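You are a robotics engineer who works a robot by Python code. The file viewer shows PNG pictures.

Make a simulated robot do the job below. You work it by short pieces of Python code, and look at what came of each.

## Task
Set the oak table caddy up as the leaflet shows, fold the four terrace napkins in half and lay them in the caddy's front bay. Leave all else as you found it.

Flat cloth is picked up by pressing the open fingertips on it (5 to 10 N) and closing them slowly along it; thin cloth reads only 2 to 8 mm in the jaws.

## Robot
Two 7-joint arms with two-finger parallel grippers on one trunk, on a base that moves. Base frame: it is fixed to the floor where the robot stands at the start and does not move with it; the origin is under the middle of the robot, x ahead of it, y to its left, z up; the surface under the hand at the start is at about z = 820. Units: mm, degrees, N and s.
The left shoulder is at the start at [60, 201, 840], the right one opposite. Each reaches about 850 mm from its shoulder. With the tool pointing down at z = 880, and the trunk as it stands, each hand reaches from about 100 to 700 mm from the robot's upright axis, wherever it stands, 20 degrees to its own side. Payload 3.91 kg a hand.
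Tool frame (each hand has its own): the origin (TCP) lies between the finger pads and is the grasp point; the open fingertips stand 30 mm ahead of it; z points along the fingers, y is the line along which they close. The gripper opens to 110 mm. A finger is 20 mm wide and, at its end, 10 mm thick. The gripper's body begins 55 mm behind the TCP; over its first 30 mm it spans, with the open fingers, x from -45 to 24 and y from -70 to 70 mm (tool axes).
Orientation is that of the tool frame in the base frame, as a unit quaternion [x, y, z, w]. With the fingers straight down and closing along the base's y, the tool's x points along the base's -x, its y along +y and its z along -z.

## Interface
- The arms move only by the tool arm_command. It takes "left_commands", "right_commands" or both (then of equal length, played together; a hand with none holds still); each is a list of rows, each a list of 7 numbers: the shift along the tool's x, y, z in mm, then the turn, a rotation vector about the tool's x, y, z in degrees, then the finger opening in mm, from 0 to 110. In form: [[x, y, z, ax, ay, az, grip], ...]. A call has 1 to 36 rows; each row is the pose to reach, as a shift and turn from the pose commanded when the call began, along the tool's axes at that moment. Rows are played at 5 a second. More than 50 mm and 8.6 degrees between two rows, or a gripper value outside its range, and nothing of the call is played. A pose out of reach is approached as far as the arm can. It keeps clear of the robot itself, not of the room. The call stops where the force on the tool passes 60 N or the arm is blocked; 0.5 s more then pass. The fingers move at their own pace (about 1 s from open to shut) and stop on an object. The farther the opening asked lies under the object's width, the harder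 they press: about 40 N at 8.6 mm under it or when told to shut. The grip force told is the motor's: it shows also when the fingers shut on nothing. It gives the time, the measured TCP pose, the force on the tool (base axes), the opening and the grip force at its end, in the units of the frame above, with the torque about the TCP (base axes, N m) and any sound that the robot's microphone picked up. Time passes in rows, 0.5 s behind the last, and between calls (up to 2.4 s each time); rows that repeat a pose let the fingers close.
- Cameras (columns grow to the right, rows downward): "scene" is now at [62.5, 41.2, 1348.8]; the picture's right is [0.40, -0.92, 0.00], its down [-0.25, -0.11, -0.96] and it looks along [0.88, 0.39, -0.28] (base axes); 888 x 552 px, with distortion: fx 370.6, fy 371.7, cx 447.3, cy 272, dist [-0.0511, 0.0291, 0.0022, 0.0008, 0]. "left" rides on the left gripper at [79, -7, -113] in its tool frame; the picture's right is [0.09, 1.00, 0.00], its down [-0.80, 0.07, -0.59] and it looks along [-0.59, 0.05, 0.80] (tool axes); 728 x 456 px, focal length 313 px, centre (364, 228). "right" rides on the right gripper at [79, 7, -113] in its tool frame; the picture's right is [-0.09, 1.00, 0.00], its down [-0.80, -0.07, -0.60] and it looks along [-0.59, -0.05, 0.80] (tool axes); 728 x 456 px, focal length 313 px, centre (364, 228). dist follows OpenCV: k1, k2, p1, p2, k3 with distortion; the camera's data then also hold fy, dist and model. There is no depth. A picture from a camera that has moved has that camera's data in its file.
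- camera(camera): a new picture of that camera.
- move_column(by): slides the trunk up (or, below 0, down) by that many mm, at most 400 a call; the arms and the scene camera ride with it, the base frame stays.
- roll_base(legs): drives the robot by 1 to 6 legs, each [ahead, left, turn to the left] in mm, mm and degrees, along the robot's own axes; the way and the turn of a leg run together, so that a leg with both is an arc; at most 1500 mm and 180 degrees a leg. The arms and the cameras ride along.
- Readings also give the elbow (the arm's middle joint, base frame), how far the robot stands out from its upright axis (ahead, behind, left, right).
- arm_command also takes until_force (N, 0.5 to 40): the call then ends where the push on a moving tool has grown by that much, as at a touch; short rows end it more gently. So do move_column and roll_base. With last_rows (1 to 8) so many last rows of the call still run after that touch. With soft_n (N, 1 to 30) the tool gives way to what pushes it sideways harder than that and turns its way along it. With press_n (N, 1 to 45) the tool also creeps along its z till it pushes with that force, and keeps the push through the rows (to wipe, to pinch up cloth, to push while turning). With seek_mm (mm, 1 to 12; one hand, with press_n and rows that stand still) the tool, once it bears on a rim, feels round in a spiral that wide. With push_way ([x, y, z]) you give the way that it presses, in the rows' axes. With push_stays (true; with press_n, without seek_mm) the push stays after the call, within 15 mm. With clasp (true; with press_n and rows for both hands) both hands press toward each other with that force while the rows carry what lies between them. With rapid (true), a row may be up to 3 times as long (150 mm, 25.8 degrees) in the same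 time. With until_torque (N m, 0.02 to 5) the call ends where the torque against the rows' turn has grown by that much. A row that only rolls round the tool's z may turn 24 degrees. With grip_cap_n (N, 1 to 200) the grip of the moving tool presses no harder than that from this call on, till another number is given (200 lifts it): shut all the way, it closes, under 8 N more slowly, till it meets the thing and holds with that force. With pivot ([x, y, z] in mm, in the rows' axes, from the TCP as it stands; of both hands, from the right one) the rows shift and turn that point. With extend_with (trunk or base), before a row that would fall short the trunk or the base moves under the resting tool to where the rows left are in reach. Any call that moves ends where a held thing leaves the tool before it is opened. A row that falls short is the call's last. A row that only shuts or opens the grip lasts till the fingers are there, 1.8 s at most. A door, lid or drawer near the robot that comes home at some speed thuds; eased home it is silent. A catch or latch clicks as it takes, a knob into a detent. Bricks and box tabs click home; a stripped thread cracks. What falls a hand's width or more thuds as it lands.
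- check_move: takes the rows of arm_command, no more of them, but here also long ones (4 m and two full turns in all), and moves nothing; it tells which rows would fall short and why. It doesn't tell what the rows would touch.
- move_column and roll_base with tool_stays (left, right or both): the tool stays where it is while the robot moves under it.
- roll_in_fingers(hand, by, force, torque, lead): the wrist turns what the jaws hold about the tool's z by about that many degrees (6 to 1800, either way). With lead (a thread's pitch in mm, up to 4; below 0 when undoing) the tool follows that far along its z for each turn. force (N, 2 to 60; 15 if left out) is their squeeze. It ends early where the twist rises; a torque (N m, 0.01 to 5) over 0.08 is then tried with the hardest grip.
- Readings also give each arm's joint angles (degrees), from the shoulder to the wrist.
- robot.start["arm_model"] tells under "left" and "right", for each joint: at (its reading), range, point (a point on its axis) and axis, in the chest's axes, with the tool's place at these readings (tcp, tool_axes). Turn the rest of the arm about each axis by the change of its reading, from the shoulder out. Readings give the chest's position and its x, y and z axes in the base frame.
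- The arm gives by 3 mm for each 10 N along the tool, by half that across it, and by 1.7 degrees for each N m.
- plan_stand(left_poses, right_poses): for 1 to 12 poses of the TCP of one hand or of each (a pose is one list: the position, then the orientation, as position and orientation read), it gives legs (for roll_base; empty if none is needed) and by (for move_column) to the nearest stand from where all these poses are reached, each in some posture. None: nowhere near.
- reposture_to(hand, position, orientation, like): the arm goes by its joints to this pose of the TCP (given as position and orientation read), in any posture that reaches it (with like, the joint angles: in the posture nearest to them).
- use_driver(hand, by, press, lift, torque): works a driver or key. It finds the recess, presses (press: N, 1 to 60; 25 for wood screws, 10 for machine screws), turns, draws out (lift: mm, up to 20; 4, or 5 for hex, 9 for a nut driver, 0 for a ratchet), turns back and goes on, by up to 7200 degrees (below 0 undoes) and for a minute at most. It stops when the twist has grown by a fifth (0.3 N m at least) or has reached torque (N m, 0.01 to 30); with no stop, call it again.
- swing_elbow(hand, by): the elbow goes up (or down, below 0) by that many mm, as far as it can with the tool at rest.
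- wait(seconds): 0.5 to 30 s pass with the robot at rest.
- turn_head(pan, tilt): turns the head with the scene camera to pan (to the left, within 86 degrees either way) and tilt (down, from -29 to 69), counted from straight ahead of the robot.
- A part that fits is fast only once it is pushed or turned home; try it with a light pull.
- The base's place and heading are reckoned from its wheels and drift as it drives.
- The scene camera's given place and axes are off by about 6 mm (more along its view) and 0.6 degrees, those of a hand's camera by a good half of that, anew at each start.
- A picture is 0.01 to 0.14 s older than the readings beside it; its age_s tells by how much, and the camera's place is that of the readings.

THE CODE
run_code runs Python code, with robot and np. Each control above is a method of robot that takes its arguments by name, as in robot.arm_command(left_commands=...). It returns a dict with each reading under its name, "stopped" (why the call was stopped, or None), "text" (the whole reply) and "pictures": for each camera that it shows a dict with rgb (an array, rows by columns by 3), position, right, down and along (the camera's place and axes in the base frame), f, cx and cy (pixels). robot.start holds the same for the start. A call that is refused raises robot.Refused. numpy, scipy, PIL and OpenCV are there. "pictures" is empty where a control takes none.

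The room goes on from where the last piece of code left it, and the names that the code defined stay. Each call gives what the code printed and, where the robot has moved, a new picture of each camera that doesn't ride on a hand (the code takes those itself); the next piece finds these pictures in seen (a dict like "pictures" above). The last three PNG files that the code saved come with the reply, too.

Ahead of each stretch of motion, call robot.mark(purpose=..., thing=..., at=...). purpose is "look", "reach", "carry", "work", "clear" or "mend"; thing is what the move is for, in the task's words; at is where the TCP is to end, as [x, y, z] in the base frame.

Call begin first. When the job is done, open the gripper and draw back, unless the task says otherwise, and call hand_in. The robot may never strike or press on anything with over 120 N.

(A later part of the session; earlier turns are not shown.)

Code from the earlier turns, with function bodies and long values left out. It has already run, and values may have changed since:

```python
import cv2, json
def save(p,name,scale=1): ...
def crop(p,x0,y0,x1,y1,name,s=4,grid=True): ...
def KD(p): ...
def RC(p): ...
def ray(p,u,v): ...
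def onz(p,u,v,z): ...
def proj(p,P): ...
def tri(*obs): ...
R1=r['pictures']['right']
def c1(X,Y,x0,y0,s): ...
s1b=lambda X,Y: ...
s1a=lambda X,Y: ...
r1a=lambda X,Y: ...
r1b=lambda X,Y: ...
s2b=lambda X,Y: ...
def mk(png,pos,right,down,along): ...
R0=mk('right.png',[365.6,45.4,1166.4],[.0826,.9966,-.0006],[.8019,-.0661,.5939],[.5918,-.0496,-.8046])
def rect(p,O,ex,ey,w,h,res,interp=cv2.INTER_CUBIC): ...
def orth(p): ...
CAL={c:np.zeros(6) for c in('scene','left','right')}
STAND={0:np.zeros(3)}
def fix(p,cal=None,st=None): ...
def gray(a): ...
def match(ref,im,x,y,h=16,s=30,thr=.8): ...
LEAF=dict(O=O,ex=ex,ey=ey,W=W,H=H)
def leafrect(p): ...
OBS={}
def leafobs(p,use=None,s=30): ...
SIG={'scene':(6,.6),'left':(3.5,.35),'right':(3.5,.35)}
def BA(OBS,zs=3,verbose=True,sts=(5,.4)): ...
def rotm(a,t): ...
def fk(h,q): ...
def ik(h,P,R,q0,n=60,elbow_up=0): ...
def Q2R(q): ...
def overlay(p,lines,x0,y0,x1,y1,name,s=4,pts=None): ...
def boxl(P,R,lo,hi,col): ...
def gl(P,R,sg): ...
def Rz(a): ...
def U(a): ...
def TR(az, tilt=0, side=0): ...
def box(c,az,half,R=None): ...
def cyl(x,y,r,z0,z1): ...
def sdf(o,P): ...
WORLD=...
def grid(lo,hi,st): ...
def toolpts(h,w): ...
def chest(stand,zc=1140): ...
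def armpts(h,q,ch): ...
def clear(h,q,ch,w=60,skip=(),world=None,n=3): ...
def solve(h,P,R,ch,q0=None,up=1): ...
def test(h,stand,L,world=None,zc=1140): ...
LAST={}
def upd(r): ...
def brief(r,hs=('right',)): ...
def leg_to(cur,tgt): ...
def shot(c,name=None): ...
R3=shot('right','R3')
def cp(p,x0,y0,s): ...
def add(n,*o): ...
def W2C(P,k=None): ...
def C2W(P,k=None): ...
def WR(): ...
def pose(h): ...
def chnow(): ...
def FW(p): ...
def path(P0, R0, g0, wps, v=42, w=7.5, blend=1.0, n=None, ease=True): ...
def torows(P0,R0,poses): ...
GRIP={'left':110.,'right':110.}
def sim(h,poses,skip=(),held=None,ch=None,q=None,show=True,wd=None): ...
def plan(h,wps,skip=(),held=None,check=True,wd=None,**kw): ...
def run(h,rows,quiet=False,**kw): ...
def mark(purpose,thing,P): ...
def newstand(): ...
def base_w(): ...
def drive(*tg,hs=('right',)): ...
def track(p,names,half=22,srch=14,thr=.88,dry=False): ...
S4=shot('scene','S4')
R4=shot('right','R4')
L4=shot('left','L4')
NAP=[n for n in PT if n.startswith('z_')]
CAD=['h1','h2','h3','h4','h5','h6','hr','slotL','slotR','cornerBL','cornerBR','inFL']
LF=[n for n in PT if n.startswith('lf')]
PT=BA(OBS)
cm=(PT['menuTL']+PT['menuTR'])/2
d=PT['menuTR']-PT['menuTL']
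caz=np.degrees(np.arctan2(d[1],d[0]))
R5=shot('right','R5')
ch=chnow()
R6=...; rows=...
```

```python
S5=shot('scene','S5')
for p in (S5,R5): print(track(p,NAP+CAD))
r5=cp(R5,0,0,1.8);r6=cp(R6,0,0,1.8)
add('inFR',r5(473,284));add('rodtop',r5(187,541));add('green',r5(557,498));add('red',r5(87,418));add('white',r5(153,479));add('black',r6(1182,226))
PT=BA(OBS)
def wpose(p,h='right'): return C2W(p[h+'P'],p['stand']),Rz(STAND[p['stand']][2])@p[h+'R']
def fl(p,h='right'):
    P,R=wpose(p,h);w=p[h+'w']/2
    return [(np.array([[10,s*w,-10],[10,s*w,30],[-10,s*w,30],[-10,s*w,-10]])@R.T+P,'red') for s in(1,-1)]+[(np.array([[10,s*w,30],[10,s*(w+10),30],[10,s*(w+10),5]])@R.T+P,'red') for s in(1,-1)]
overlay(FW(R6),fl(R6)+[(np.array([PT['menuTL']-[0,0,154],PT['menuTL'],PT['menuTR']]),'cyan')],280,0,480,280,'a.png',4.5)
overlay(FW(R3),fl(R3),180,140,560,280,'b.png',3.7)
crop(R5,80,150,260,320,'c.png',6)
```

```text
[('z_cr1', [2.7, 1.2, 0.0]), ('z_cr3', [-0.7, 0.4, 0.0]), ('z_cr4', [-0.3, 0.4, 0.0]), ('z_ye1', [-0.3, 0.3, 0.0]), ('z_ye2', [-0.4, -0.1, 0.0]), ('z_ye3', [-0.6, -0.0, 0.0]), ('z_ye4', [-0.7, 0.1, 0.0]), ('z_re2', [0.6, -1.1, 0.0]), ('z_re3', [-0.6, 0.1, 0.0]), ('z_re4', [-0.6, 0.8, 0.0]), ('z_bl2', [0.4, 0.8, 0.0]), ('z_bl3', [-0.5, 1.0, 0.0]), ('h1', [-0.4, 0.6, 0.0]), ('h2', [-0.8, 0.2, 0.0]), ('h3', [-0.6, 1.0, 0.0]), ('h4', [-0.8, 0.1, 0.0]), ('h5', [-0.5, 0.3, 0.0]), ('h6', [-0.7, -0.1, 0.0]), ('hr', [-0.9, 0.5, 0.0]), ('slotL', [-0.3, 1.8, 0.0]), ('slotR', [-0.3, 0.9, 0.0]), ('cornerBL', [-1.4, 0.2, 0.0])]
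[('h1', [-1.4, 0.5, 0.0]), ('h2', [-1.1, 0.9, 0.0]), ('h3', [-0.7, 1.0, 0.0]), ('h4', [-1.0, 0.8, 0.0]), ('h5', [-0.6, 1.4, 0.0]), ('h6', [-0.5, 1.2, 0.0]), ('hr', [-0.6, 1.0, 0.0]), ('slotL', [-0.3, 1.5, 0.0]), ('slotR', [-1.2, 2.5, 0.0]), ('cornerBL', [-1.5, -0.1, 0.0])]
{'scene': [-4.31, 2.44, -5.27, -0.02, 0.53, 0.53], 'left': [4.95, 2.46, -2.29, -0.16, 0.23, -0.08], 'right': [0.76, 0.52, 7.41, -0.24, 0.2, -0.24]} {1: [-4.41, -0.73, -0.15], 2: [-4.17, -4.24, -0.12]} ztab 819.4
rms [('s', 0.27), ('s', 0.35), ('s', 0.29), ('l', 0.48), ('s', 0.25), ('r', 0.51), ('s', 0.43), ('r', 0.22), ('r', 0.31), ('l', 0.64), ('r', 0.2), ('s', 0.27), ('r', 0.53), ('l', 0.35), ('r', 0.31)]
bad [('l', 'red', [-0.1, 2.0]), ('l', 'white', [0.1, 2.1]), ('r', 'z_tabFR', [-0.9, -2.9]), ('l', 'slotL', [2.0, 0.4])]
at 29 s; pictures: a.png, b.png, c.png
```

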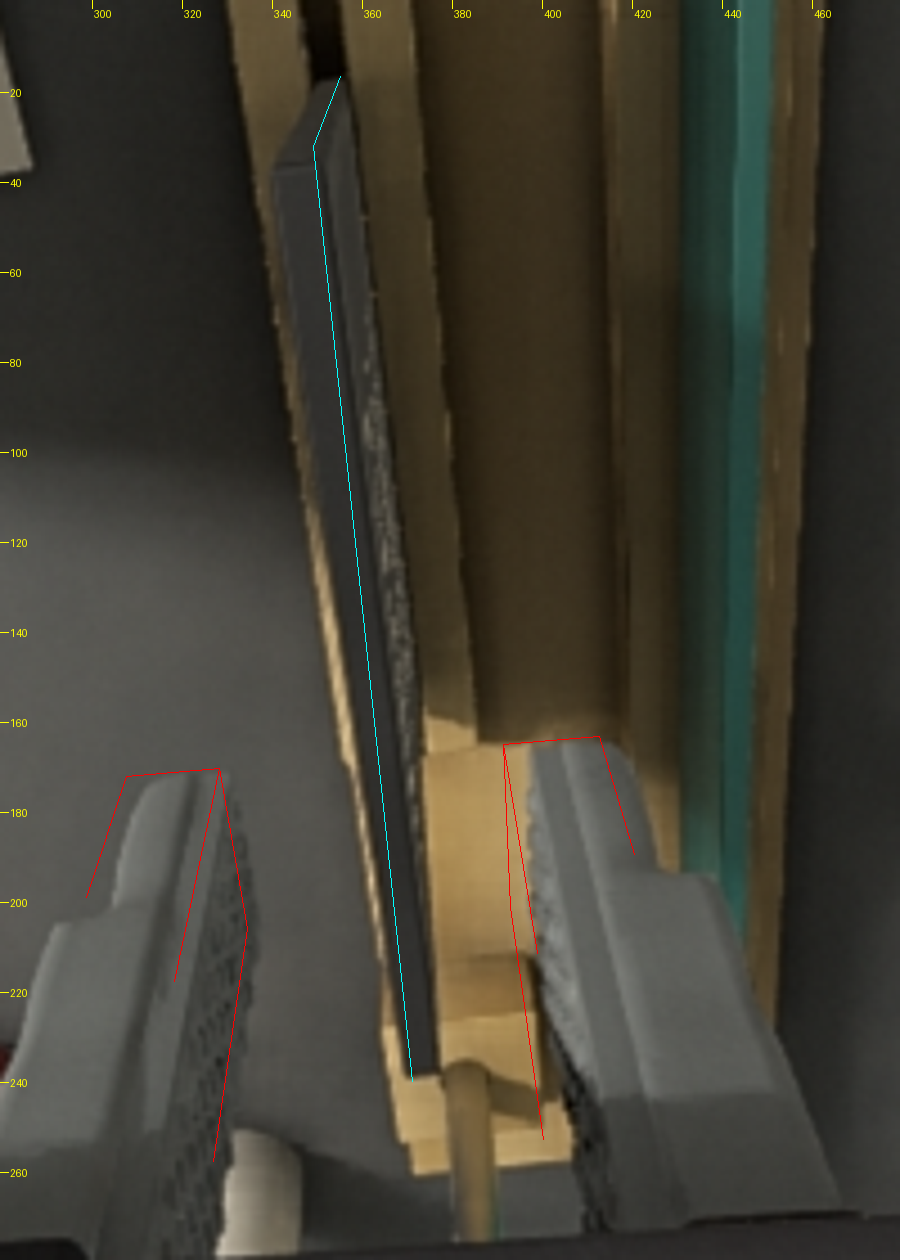

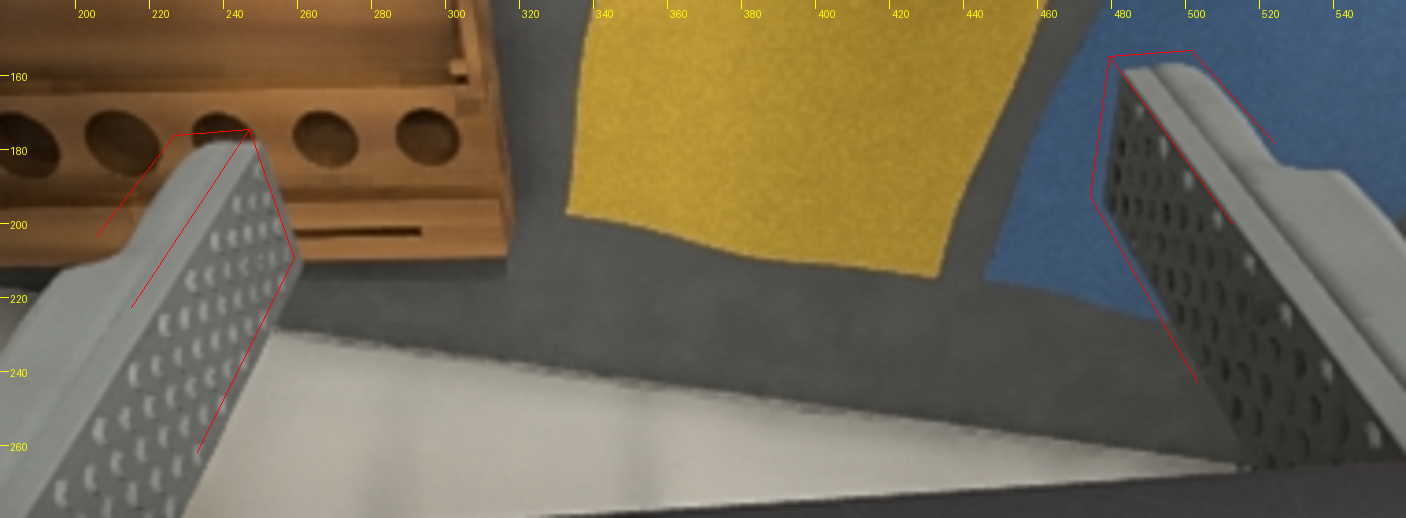

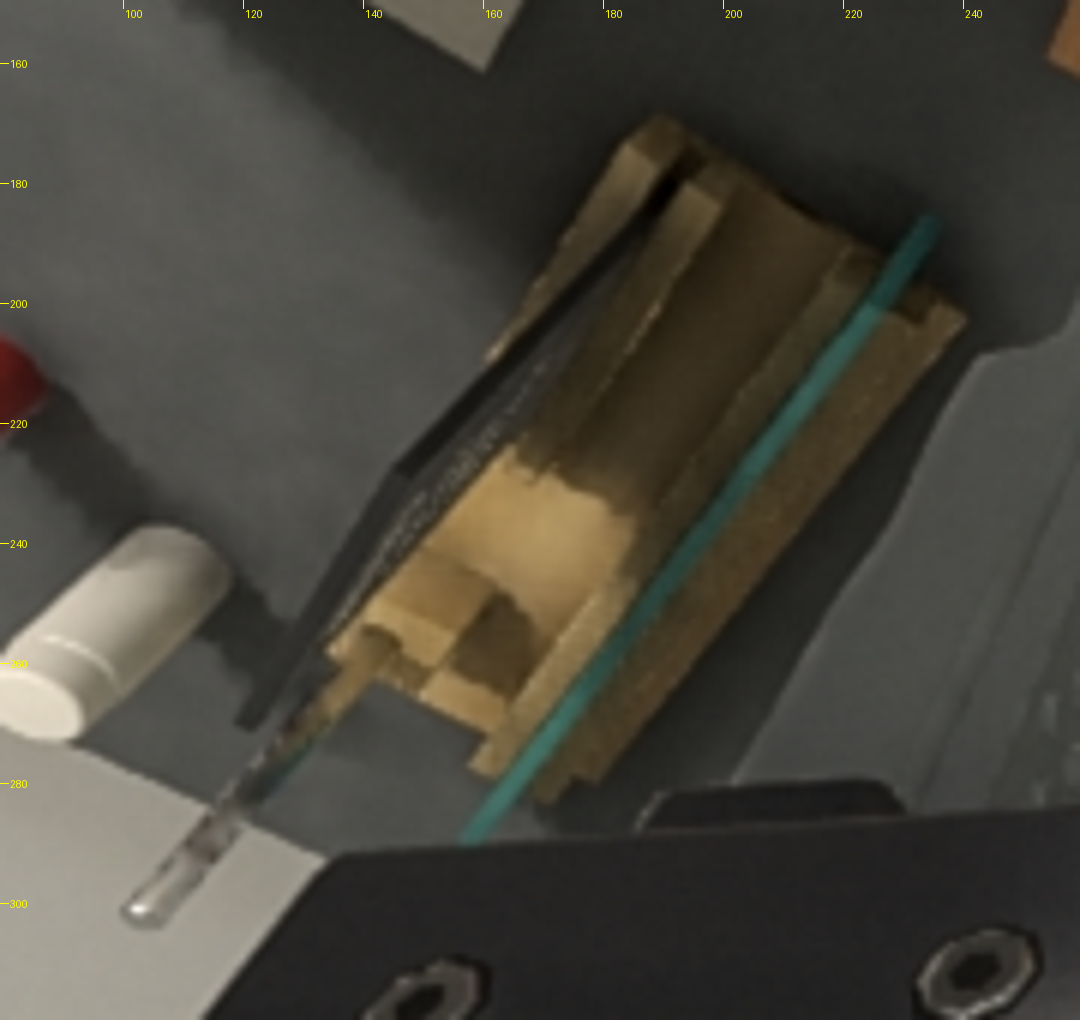

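```python
TIPS=[(R3,'right',[10,55,30],(248.7,178.1),(482.7,158.7)),(R3,'right',[-10,55,30],(261.4,211.4),(477.9,194.9)),(R6,'right',[10,16,30],(329.9,171.1),(397.5,165.1))]
def BA(OBS,zs=3,verbose=True,free=None):
    names=[n for n in OBS if len(OBS[n])>=2]
    pics={id(o[0]):o[0] for n in names for o in OBS[n]}
    stands=sorted({p['stand'] for p in pics.values()}-{0});cams=list(CAL)
    X0=[PT[n] if n in PT else tri(*[(FW(p),u,v) for p,u,v in OBS[n]])[0] for n in names]
    by={k:[(i,u,v) for i,n in enumerate(names) for p,u,v in OBS[n] if id(p)==k] for k in pics}
    by={k:(np.array([a[0] for a in b]),np.array([a[1:] for a in b])) for k,b in by.items()}
    zi=[i for i,n in enumerate(names) if n.startswith('z_')]
    ns=len(stands);hp=[k for k in pics];npi=len(hp);o1=18+3*ns;o2=o1+1+6*npi
    x0=np.r_[np.concatenate([CAL[c] for c in cams]),np.concatenate([STAND[s] for s in stands]+[[]]),819.,np.concatenate([pics[k].get('d',np.zeros(6)) for k in hp]),np.ravel(X0)]
    def un(x): 
        return {c:x[6*i:6*i+6] for i,c in enumerate(cams)},{0:np.zeros(3),**{s:x[18+3*i:21+3*i] for i,s in enumerate(stands)}},x[o1],dict(zip(hp,x[o1+1:o2].reshape(-1,6))),x[o2:].reshape(-1,3)
    def res(x,det=False):
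        cal,st,zt,dp,X=un(x);r=[];d={}
        for k,p in pics.items():
            e=(proj(fix(p,cal[p['cam']]+dp[k],st[p['stand']]),X[by[k][0]])-by[k][1]);d[k]=e;r.append(e.ravel()/.4)
        if det: return d
        for c in cams: r.append(cal[c][:3]/SIG[c][0]);r.append(cal[c][3:]/SIG[c][1])
        for s in stands: r.append(st[s]/np.array([30,30,3]))
        r.append([(zt-820)/zs]);r.append((X[zi,2]-zt)/1.)
        r.append((x[o1+1:o2].reshape(-1,6)/[.6,.6,.6,.08,.08,.08]).ravel())
        for p,h,X3,a,b in TIPS:
            uv=proj(fix(p,cal[h]),np.array([[X3[0],-X3[1],X3[2]],X3])@p[h+'R'].T+p[h+'P']).mean(0)-(np.array(a)+b)/2;r.append(uv/[.4,1.5])
        return np.concatenate(r)
    # sparsity
    from scipy.sparse import lil_matrix
    m=len(res(x0));Sp=lil_matrix((m,len(x0)),dtype=int);i=0
    for j,(k,p) in enumerate(pics.items()):
        ci=cams.index(p['cam'])
        for pi in by[k][0]:
            Sp[i:i+2,6*ci:6*ci+6]=1;Sp[i:i+2,o1+1+6*j:o1+7+6*j]=1;Sp[i:i+2,o2+3*pi:o2+3*pi+3]=1
            if p['stand']: si=stands.index(p['stand']);Sp[i:i+2,18+3*si:21+3*si]=1
            i+=2
    for j in range(o1+1): Sp[i,j]=1;i+=1
    for pi in zi: Sp[i,o1]=1;Sp[i,o2+3*pi+2]=1;i+=1
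    for j in range(6*npi): Sp[i,o1+1+j]=1;i+=1
    Sp[i:,:18]=1
    from scipy.optimize._numdiff import approx_derivative,group_columns
    Sp=Sp.tocsr();gr=group_columns(Sp);x=x0.copy()
    for it in range(8):
        r=res(x);J=approx_derivative(res,x,method='2-point',abs_step=1e-4,sparsity=(Sp,gr)).toarray()
        w=np.ones(m);no=2*sum(len(b[0]) for b in by.values());w[:no]=(1+r[:no]**2)**-.25
        Jw=J*w[:,None];dx=np.linalg.solve(Jw.T@Jw+1e-6*np.eye(len(x)),-Jw.T@(r*w));x=x+dx
        if np.abs(dx).max()<.03: break
    cal,st,zt,dp,X=un(x)
    for c in cams: CAL[c]=cal[c].copy()
    for k in stands: STAND[k]=st[k].copy()
    for k in hp: pics[k]['d']=dp[k].copy()
    d=res(x,True)
    if verbose:
        print({c:np.round(CAL[c],2).tolist() for c in cams},{k:np.round(STAND[k],2).tolist() for k in stands[-2:]},'ztab',round(zt,1))
        print('rms',[round(float(np.sqrt((e**2).mean())),2) for k,e in d.items()],'tips',np.round(res(x)[-2*len(TIPS):],1))
        print('bad',[(pics[k]['cam'][0],names[i],np.round(ee,1).tolist()) for k,e in d.items() for i,ee in zip(by[k][0],e) if np.linalg.norm(ee)>2])
    return dict(zip(names,X))
r6a=cp(R6,280,0,4.5);r5c=cp(R5,80,150,6)
add('menuTL',r6a(294,164),r5c(403,471));add('menuTR',r6a(422,1076),r5c(245,727))
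OBS['menuTR']=[o for o in OBS['menuTR'] if o[0] is not R1]
OBS['z_tabFR']=[o for o in OBS['z_tabFR'] if o[0] is not R0]
add('divTL',r5c(876,309),s2b(567,234))
import time;t=time.time();PT=BA(OBS);print(time.time()-t)
for n in CAD+['menuTL','menuTR','divTL','divTR','rodtop','rodbot','black']: print(n,PT[n])
F=FW(R6);print('card thick',np.linalg.norm(onz(F,*r6a(274,165)[1:],983)-onz(F,*r6a(314,162)[1:],983)),np.linalg.norm(onz(F,*r6a(407,1077)[1:],983)-onz(F,*r6a(437,1074)[1:],983)))
print('card edge at rail',onz(F,*r6a(326,82)[1:],850),tri((F,)+r6a(326,82)[1:],(FW(R5),)+r5c(640,222)[1:]))
print(pose('right'))
```

```text
{'scene': [-2.43, 2.31, -4.98, 0.0, 0.55, 0.52], 'left': [2.0, 0.12, -2.87, 0.0, 0.24, -0.08], 'right': [-0.63, -0.23, 6.22, -0.22, 0.24, -0.26]} {1: [-4.4, -4.49, -0.13], 2: [-4.98, -7.87, -0.11]} ztab 821.3
rms [0.21, 0.27, 0.27, 0.38, 0.25, 0.29, 0.47, 0.22, 0.32, 0.52, 0.15, 0.26, 0.33, 0.26, 0.15] tips [ 1.8 -1.2 -0.1 -0.5 -1.8  0.9]
bad [('l', 'slotL', [2.0, 0.6])]
0.8300004005432129
h1 [874.5 790.7 853.7]
h2 [891.3 733.3 853.5]
h3 [907.6 676.1 853.5]
h4 [923.4 618.4 853.8]
h5 [940.1 560.7 853.9]
h6 [956.8 502.6 853.8]
hr [1005.4  527.1  871.6]
slotL [927.9 797.3 871.8]
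slotR [963.1 681.1 870.2]
cornerBL [932.8 849.7 870.1]
cornerBR [1038.8  484.4  869.4]
inFL [655.9 760.7 870.6]
menuTL [696.8 255.2 985.8]
menuTR [705.8 137.2 986.2]
divTL [761.2 304.  884.4]
divTR [780.6 -51.5 892.2]
rodtop [716.4  32.6 983. ]
rodbot [715.9  31.7 855.4]
black [941.9 172.4 895.7]
card thick 4.137360504101376 4.623705637870326
card edge at rail [696.7 256.4 850. ] (array([696.4, 256.6, 854.9]), [0.5, 0.5])
(array([ 702.8,  192.8, 1045.8]), array([[-0.,  1.,  0.],
       [ 1.,  0., -0.],
       [-0.,  0., -1.]]))
at 29 s; pictures: none, as the robot has not moved
```

```python
cm=(PT['menuTL']+PT['menuTR'])/2;d=PT['menuTR']-PT['menuTL'];caz=np.degrees(np.arctan2(d[1],d[0]));print(cm,caz)
G=np.array([cm[0],cm[1],947.])
mark("reach","menu card",G)
rows=plan('right',[([cm[0],cm[1],1020],TR(caz),26),(G,TR(caz),22)],skip=['card'],v=28,blend=.4)
rows+=[rows[-1][:6]+[0.]]
run('right',rows);R7=shot('right','R7');save(R7,'a.png',1.8)
```

```text
[701.3 196.2 986. ] -85.63094629326558
right 6 rows; ik err 0.2 q end [ 63  51 -33  45  23  69  20] min j4 41 min|j6| 69 [(13, 5, 'body', 'card'), (38, 5, 'wrist', 'card'), (45, 5, 'fing', 'divider'), (47, 1, 'body', 'leaflet'), (63, 5, 'cam', 'card'), (64, 5, 'fing', 'rack')]
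  check: every row is in reach
t 31.6 stopped: None base [246.5, 872.9, 19.6] chest z 1143.4
  right [707.2, 204.8, 946.9] [0.679, 0.734, 0.001, -0.001] F [0.1, -0.3, 0.0] T [0.02, 0.01, 0.01] w 5.6 40.3 q [63.0, 50.7, -32.1, 45.0, 22.6, 69.1, 20.3]
   right joints allow a turn about the tool's z of : [160.0, -210.0]
   stops so far : 1
  world [701.  196.1 946.9] elbow [583.0, 469.0, 1265.0]
at 32 s; pictures: scene, a.png
```

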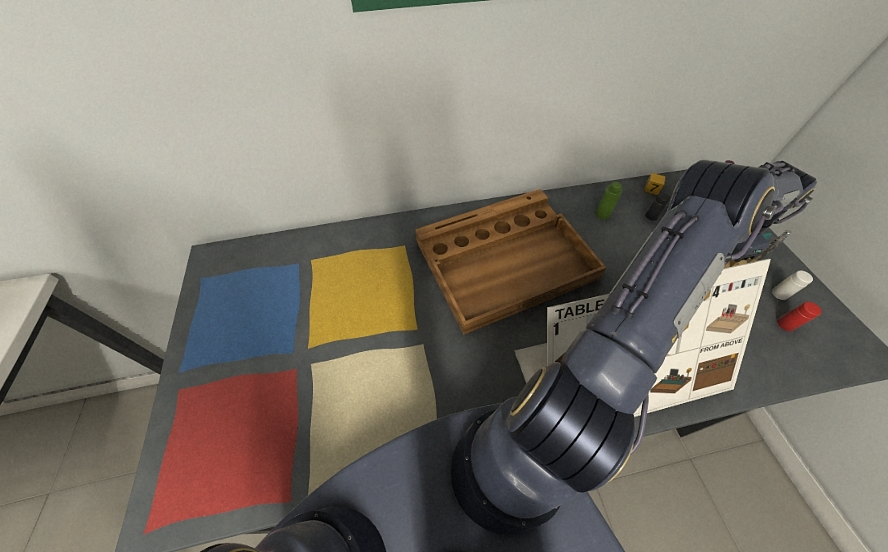

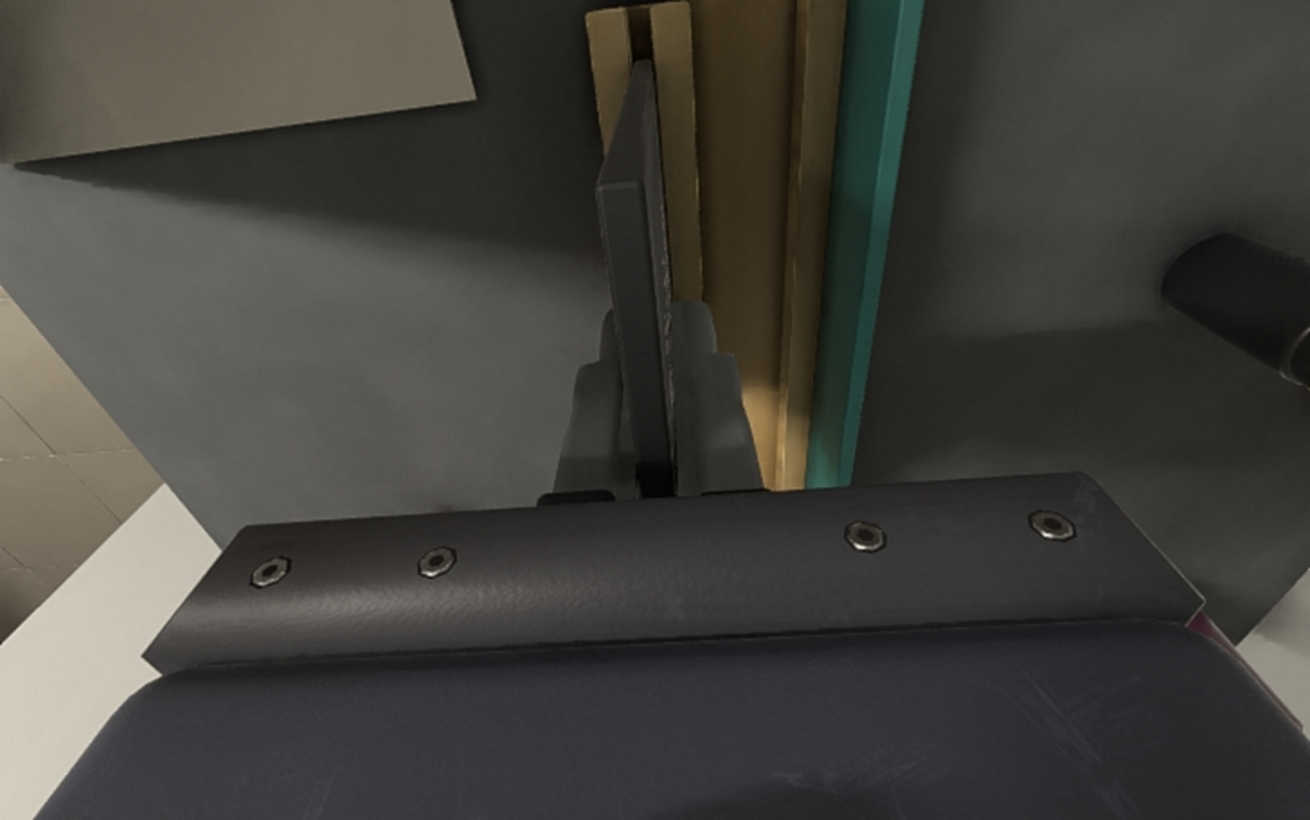

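```python
WORLD.pop('card')
CAZ=15.95
sc=(PT['slotL']+PT['slotR'])/2
held=grid([-60,-2.5,-39],[60,2.5,119],12)
P0,_=pose('right')
mark("carry","menu card",[sc[0],sc[1],1010])
rows=plan('right',[(P0+[0,0,45],None,0,22),(P0+[25,25,115],None,0),([900,650,1060],TR(CAZ-90),0),([sc[0],sc[1],1035],TR(CAZ-90),0),([sc[0],sc[1],1010],None,0,20)],held=held,skip=['rack'],blend=.9)
run('right',rows);R8=shot('right','R8');S6=shot('scene','S6');crop(R8,270,0,470,220,'a.png',5);crop(S6,380,90,560,270,'b.png',6)
```

```text
right 21 rows; ik err 0.1 q end [ -2  56 -32  52   8  70  75] min j4 44 min|j6| 66 [(20, 0, 'held', 'table'), (22, 20, 'held', 'tier'), (39, 20, 'held', 'caddy'), (44, 3, 'held', 'divider'), (47, 1, 'body', 'leaflet'), (57, 0, 'fing', 'divider')]
  check: every row is in reach
t 36.9 stopped: None base [246.5, 872.9, 19.6] chest z 1142.9
  right [948.2, 749.5, 1007.3] [0.601, 0.799, -0.001, 0.001] F [-0.1, -0.3, -0.9] T [0.04, -0.03, 0.0] w 5.6 39.9 q [-1.9, 55.6, -32.7, 54.2, 7.7, 68.8, 74.5]
   right joints allow a turn about the tool's z of : [110.0, -270.0]
   stops so far : 1
  world [ 943.   740.3 1007.3] elbow [655.0, 746.0, 1326.0]
at 37 s; pictures: scene, a.png, b.png
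```

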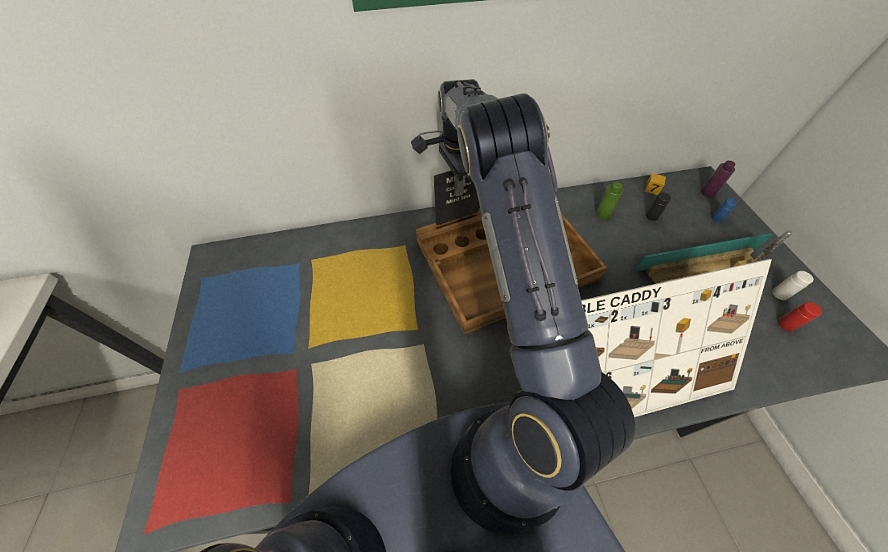

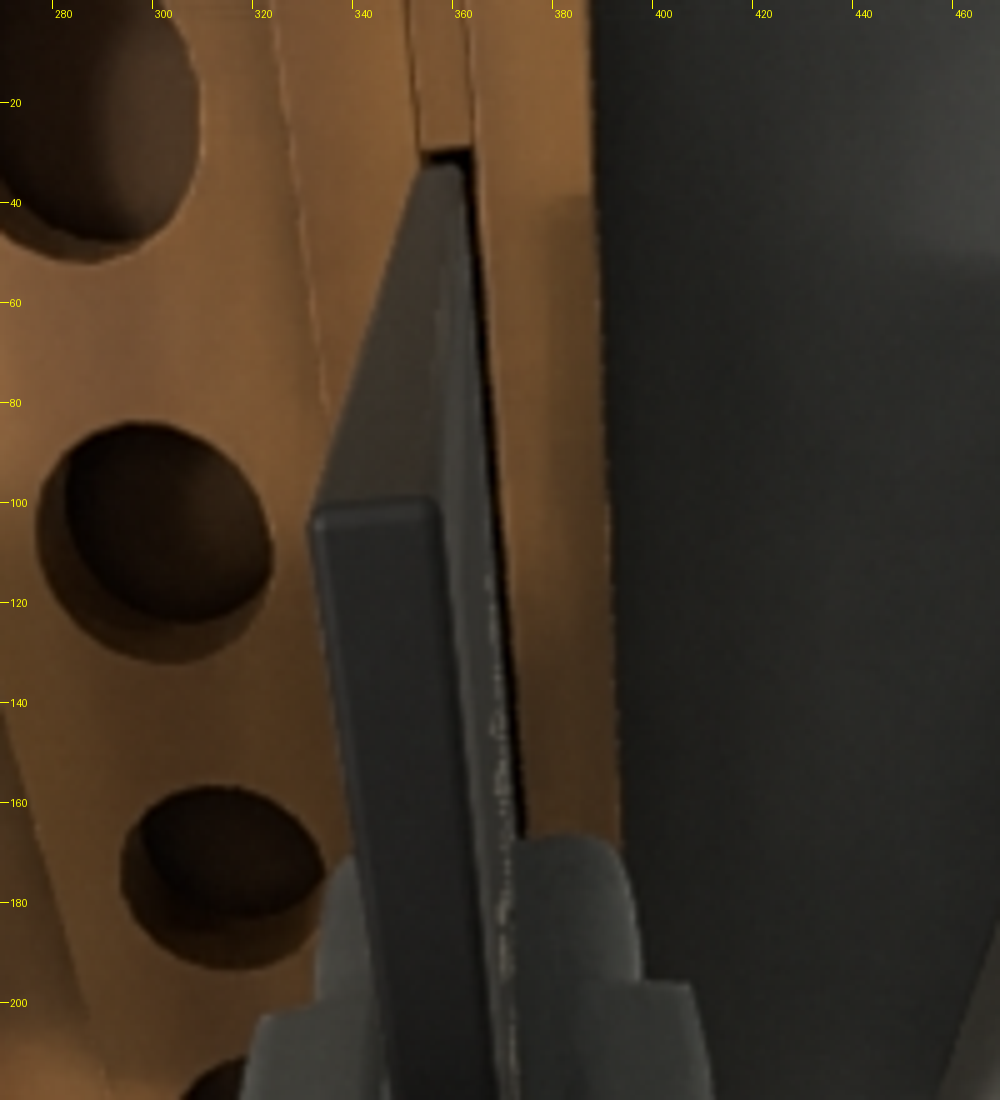

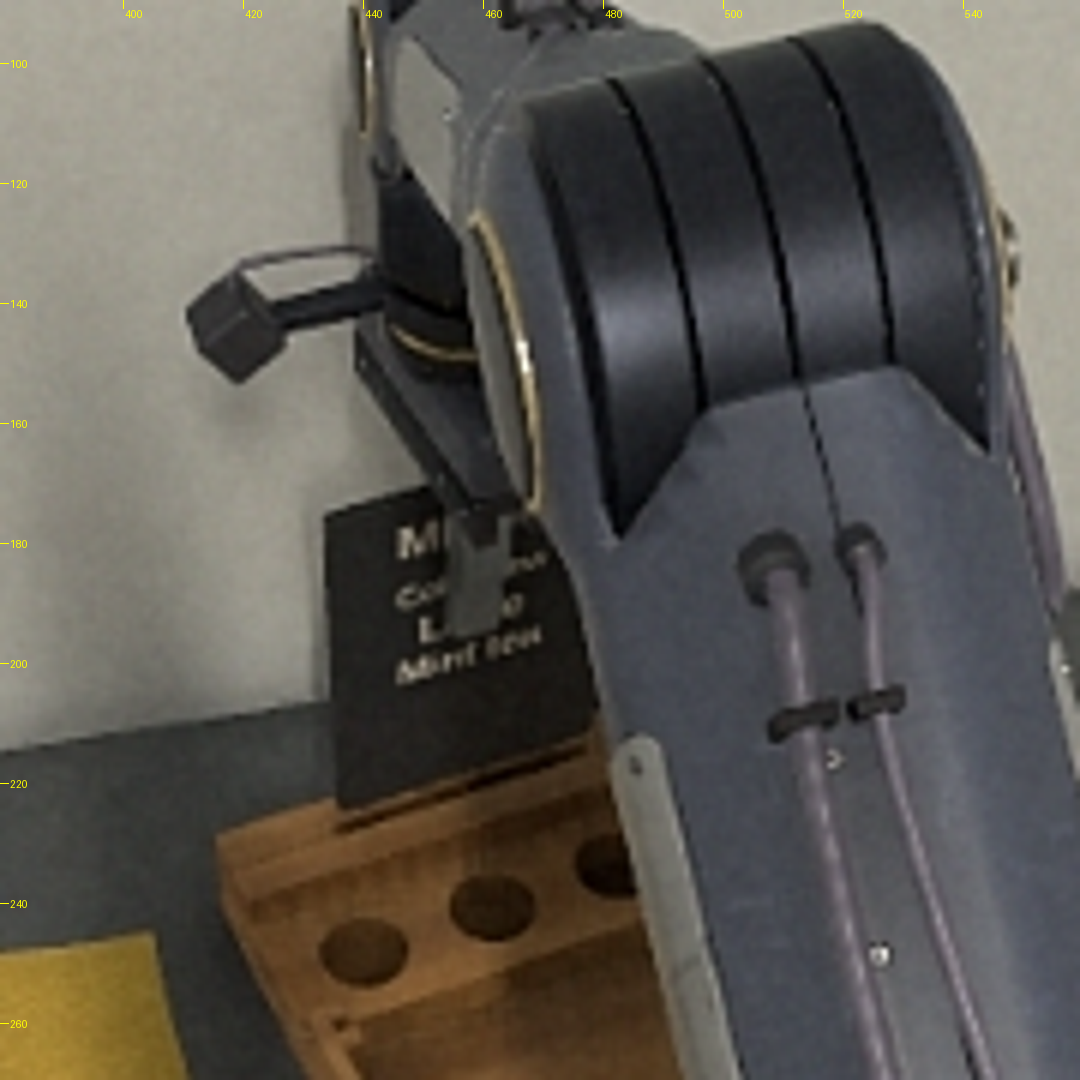

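```python
def campose_err(p,h='right'):
    sg=1 if h=='right' else -1
    return p[h+'R'].T@(np.array(p['position'])-p[h+'P'])
print([campose_err(p) for p in (R3,R5,R6,R7,R8)])
r8=cp(R8,270,0,5);s6=cp(S6,380,90,6)
add('h2',r8(155,542));add('h3',r8(223,877));add('slotL',r8(446,149))
PT=BA(OBS)
def FD(p): return fix(p,CAL[p['cam']]+p.get('d',np.zeros(6)),STAND[p['stand']])
F=FD(R8);P,R=wpose(R8)
def onplane(F,u,v,X,n):
    o,d=ray(F,u,v);return o+d*((X-o)@n)/(d@n)
zt=871.3
a,b=onz(F,*r8(421,151)[1:],zt),onz(F,*r8(471,147)[1:],zt);c=onz(F,*r8(525,830)[1:],zt)
print('slot end',a,b,np.linalg.norm(a-b),'back edge az',np.degrees(np.arctan2(*(c-b)[1::-1])))
G6=FW(S6)
bl=onplane(G6,*s6(339,809)[1:],P-U(CAZ)*3,U(CAZ));tl=onplane(G6,*s6(323,515)[1:],P-U(CAZ)*3,U(CAZ));print('scene BL,TL',bl,tl,'slotL scene',onz(G6,*s6(337,828)[1:],zt))
for z in (bl[2]-3,bl[2],bl[2]+3):
    e,f=onz(F,*r8(420,166)[1:],z),onz(F,*r8(461,164)[1:],z);g=onz(F,*r8(515,830)[1:],z);print(z,'corner',e,f,np.linalg.norm(e-f),'tool',R.T@((e+f)/2-P),'off slot frame',Rz(-CAZ)@((e+f)/2-(a+b)/2),'az',np.degrees(np.arctan2(*(g-f)[1::-1])))
e,f=onz(F,*r8(310,508)[1:],P[2]+39),onz(F,*r8(438,497)[1:],P[2]+39);print('top',np.linalg.norm(e-f),R.T@((e+f)/2-P))
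print(P,np.round(R*1000))
for n in CAD: print(n,PT[n])
```

```text
[array([  77.8,    6.7, -112.1]), array([  78. ,    7.8, -112.1]), array([  78.8,    7.5, -112.1]), array([  79. ,    7.7, -111.9]), array([  78.6,    7.6, -112.1])]
{'scene': [-2.5, 2.4, -4.93, 0.01, 0.55, 0.52], 'left': [2.28, 0.06, -2.57, -0.0, 0.23, -0.08], 'right': [-0.63, -0.21, 6.54, -0.22, 0.24, -0.25]} {1: [-4.25, -4.03, -0.12], 2: [-4.78, -7.46, -0.1]} ztab 820.6
rms [0.22, 0.27, 0.27, 0.38, 0.24, 0.28, 0.47, 0.21, 0.32, 0.5, 0.15, 0.26, 0.33, 0.25, 0.26, 0.16] tips [ 1.7 -1.3 -0.1 -0.5 -1.8  0.8]
bad []
slot end [925.4 796.8 871.3] [931.8 798.5 871.3] 6.584931930728014 back edge az -73.91906165591034
scene BL,TL [924.5 795.5 888.5] [ 924.   797.2 1048.6] slotL scene [929.2 796.2 871.3]
885.5082699836787 corner [925.7 796.3 885.5] [930.7 797.4 885.5] 5.101681246533619 tool [ 58.3   1.1 121.6] off slot frame [-0.6 -0.7 14.2] az -74.02844782900183
888.5082699836787 corner [925.8 796.5 888.5] [930.7 797.7 888.5] 5.034721028526985 tool [ 58.5   1.2 118.6] off slot frame [-0.5 -0.4 17.2] az -74.02844782900188
891.5082699836787 corner [925.8 796.8 891.5] [930.7 797.9 891.5] 4.9677608105204625 tool [ 58.8   1.2 115.6] off slot frame [-0.4 -0.2 20.2] az -74.02844782900192
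top 5.3261036319205415 [ 58.3   1.  -39.2]
[ 943.2  740.8 1007.3] [[ -276.   961.     0.]
 [  961.   276.    -3.]
 [   -3.    -0. -1000.]]
h1 [875.  791.3 852.9]
h2 [891.9 734.1 852.6]
h3 [908.3 676.7 852.6]
h4 [924.  618.9 853. ]
h5 [940.8 561.1 853.1]
h6 [957.4 503.  853. ]
hr [1006.2  527.5  870.7]
slotL [928.5 797.7 871.1]
slotR [963.8 681.6 869.3]
cornerBL [933.4 850.4 869.3]
cornerBR [1039.5  484.8  868.5]
inFL [656.2 761.3 869.9]
at 37 s; pictures: none, as the robot has not moved
```

```python
def rel(h,deltas,g=None,R=None):
    P0,R0=pose(h);g=GRIP[h] if g is None else g
    return torows(P0,R0,[(P0+np.array(d,float),R0 if R is None else R,g) for d in deltas])
c=Rz(CAZ)@np.array([.5,-.6,0])
P0,_=pose('right');mark("carry","menu card",P0+[0,0,-45])
rows=rel('right',[c+[0,0,-z] for z in (5,10,14,17,20,24,29,34,39,44,48,52,56,60)])
r=run('right',rows,until_force=6);R9=shot('right','R9');crop(R9,270,0,470,220,'a.png',4)
```

```text
t 38.5 stopped: stopped in row 6 (right hand): the force on the tool changed by as much as was asked; the commanded pose now lies on the row's line, as far along as the tool got base [246.5, 872.9, 19.6] chest z 1142.8
  right [949.1, 748.9, 993.2] [0.601, 0.799, -0.001, 0.001] F [0.0, -0.3, -0.5] T [0.04, -0.01, 0.02] w 5.6 40.4 q [-1.2, 56.8, -32.4, 54.4, 8.0, 67.4, 74.4]
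   right joints allow a turn about the tool's z of : [110.0, -270.0]
   stops so far : 1
   stopped in row 6 (right hand) : the force on the tool changed by as much as was asked; the commanded pose now lies on the row's line, as far along as the tool got
  world [944.1 740.2 993.2] elbow [659.0, 746.0, 1319.0]
at 39 s; pictures: scene, a.png
```

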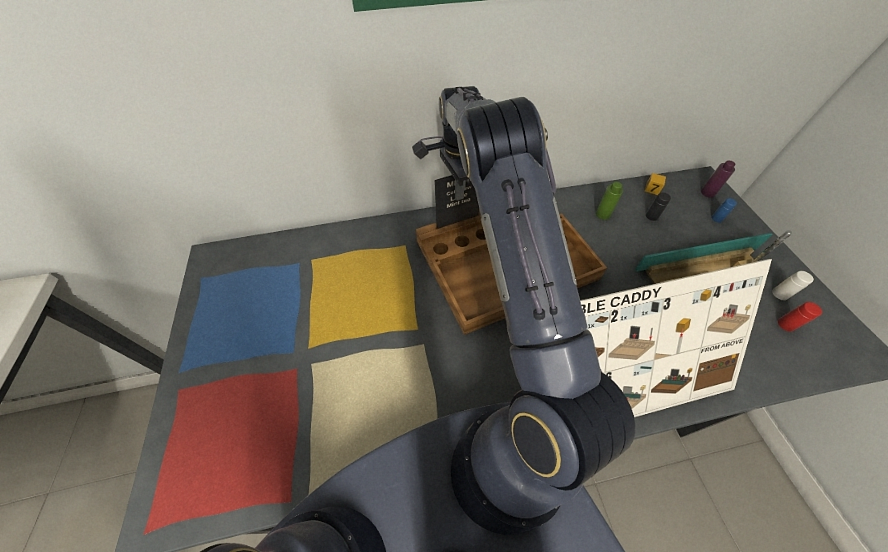

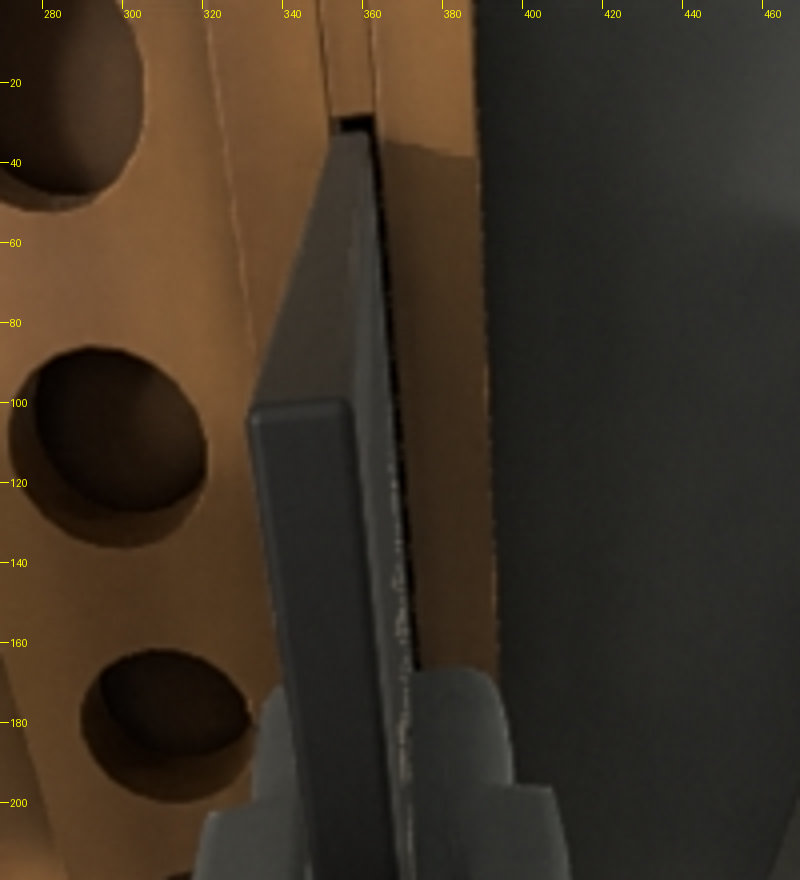

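```python
crop(R9,340,15,380,55,'a.png',20);crop(R9,345,130,395,180,'b.png',16)
S7=shot('scene');crop(S7,425,195,485,240,'c.png',16)
```

```text
at 39 s; pictures: a.png, b.png, c.png
```

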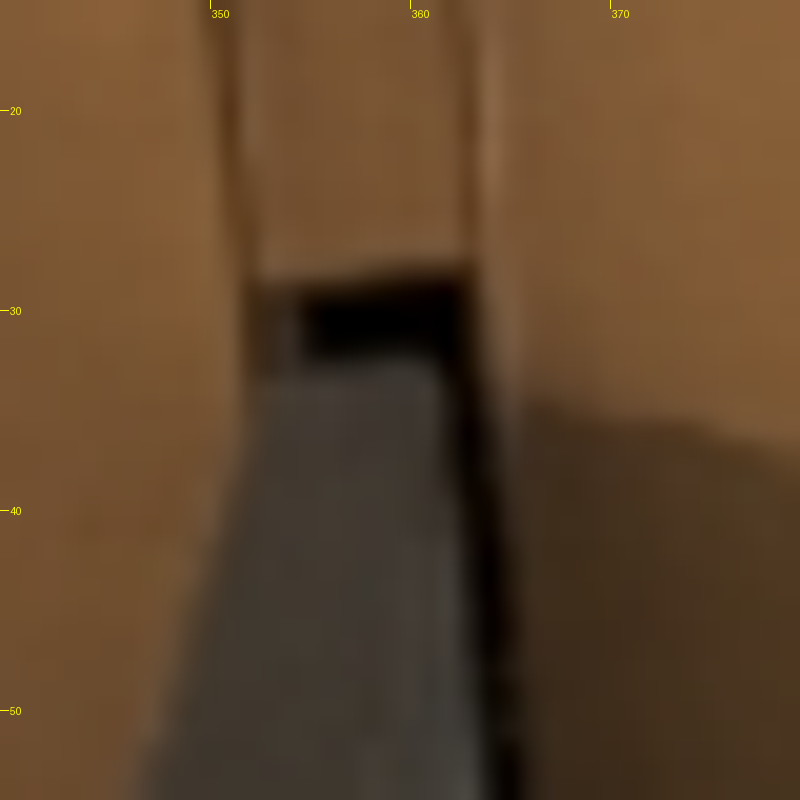

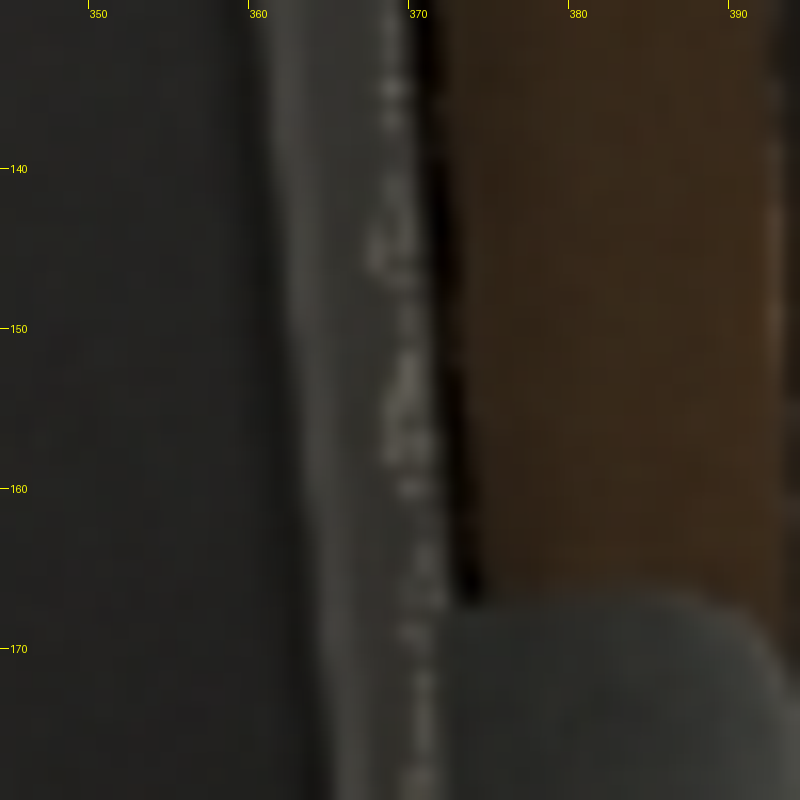

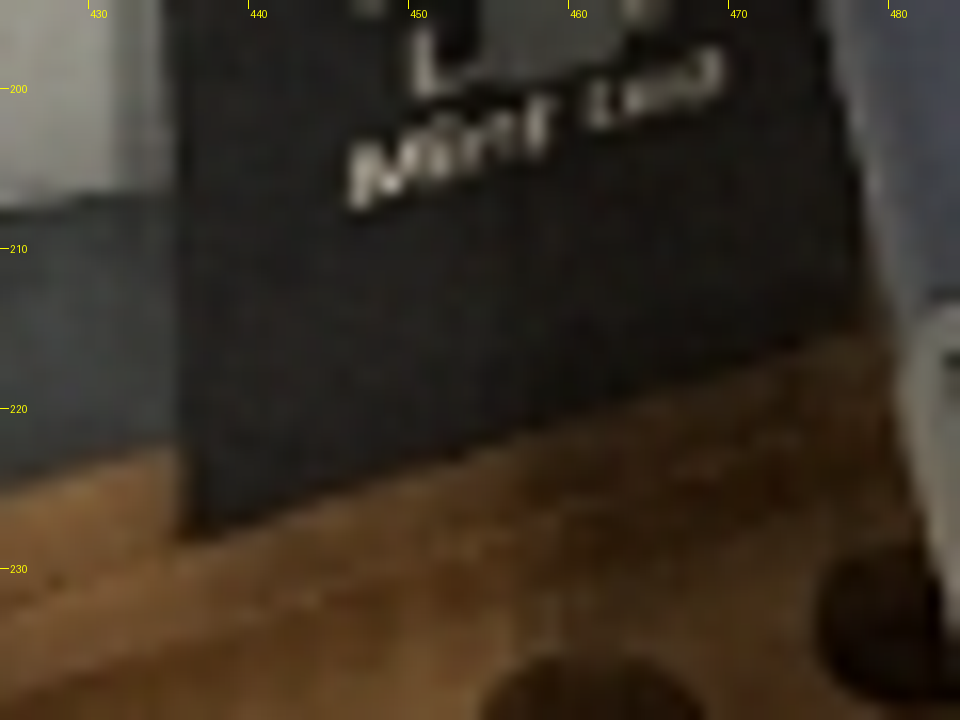

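```python
c=Rz(CAZ)@np.array([.55,1.4,0])
rows=rel('right',[c+[0,0,-z] for z in (-.5,2,5,9,14,19,24,29,34,39,44,48)])
r=run('right',rows,until_force=6);R9=shot('right','R9');crop(R9,330,5,400,75,'a.png',10)
```

```text
t 41.5 stopped: stopped in row 12 (right hand): the force on the tool changed by as much as was asked; the commanded pose now lies on the row's line, as far along as the tool got base [246.5, 872.9, 19.6] chest z 1142.8
  right [949.4, 750.1, 953.1] [0.6, 0.8, 0.001, 0.001] F [0.6, -0.5, -0.6] T [0.08, -0.02, 0.02] w 5.6 40.1 q [0.3, 60.1, -31.5, 55.3, 8.7, 62.9, 74.0]
   right joints allow a turn about the tool's z of : [110.0, -270.0]
   stops so far : 1
   stopped in row 12 (right hand) : the force on the tool changed by as much as was asked; the commanded pose now lies on the row's line, as far along as the tool got
  world [944.4 741.4 953.1] elbow [669.0, 748.0, 1301.0]
at 42 s; pictures: scene, a.png
```

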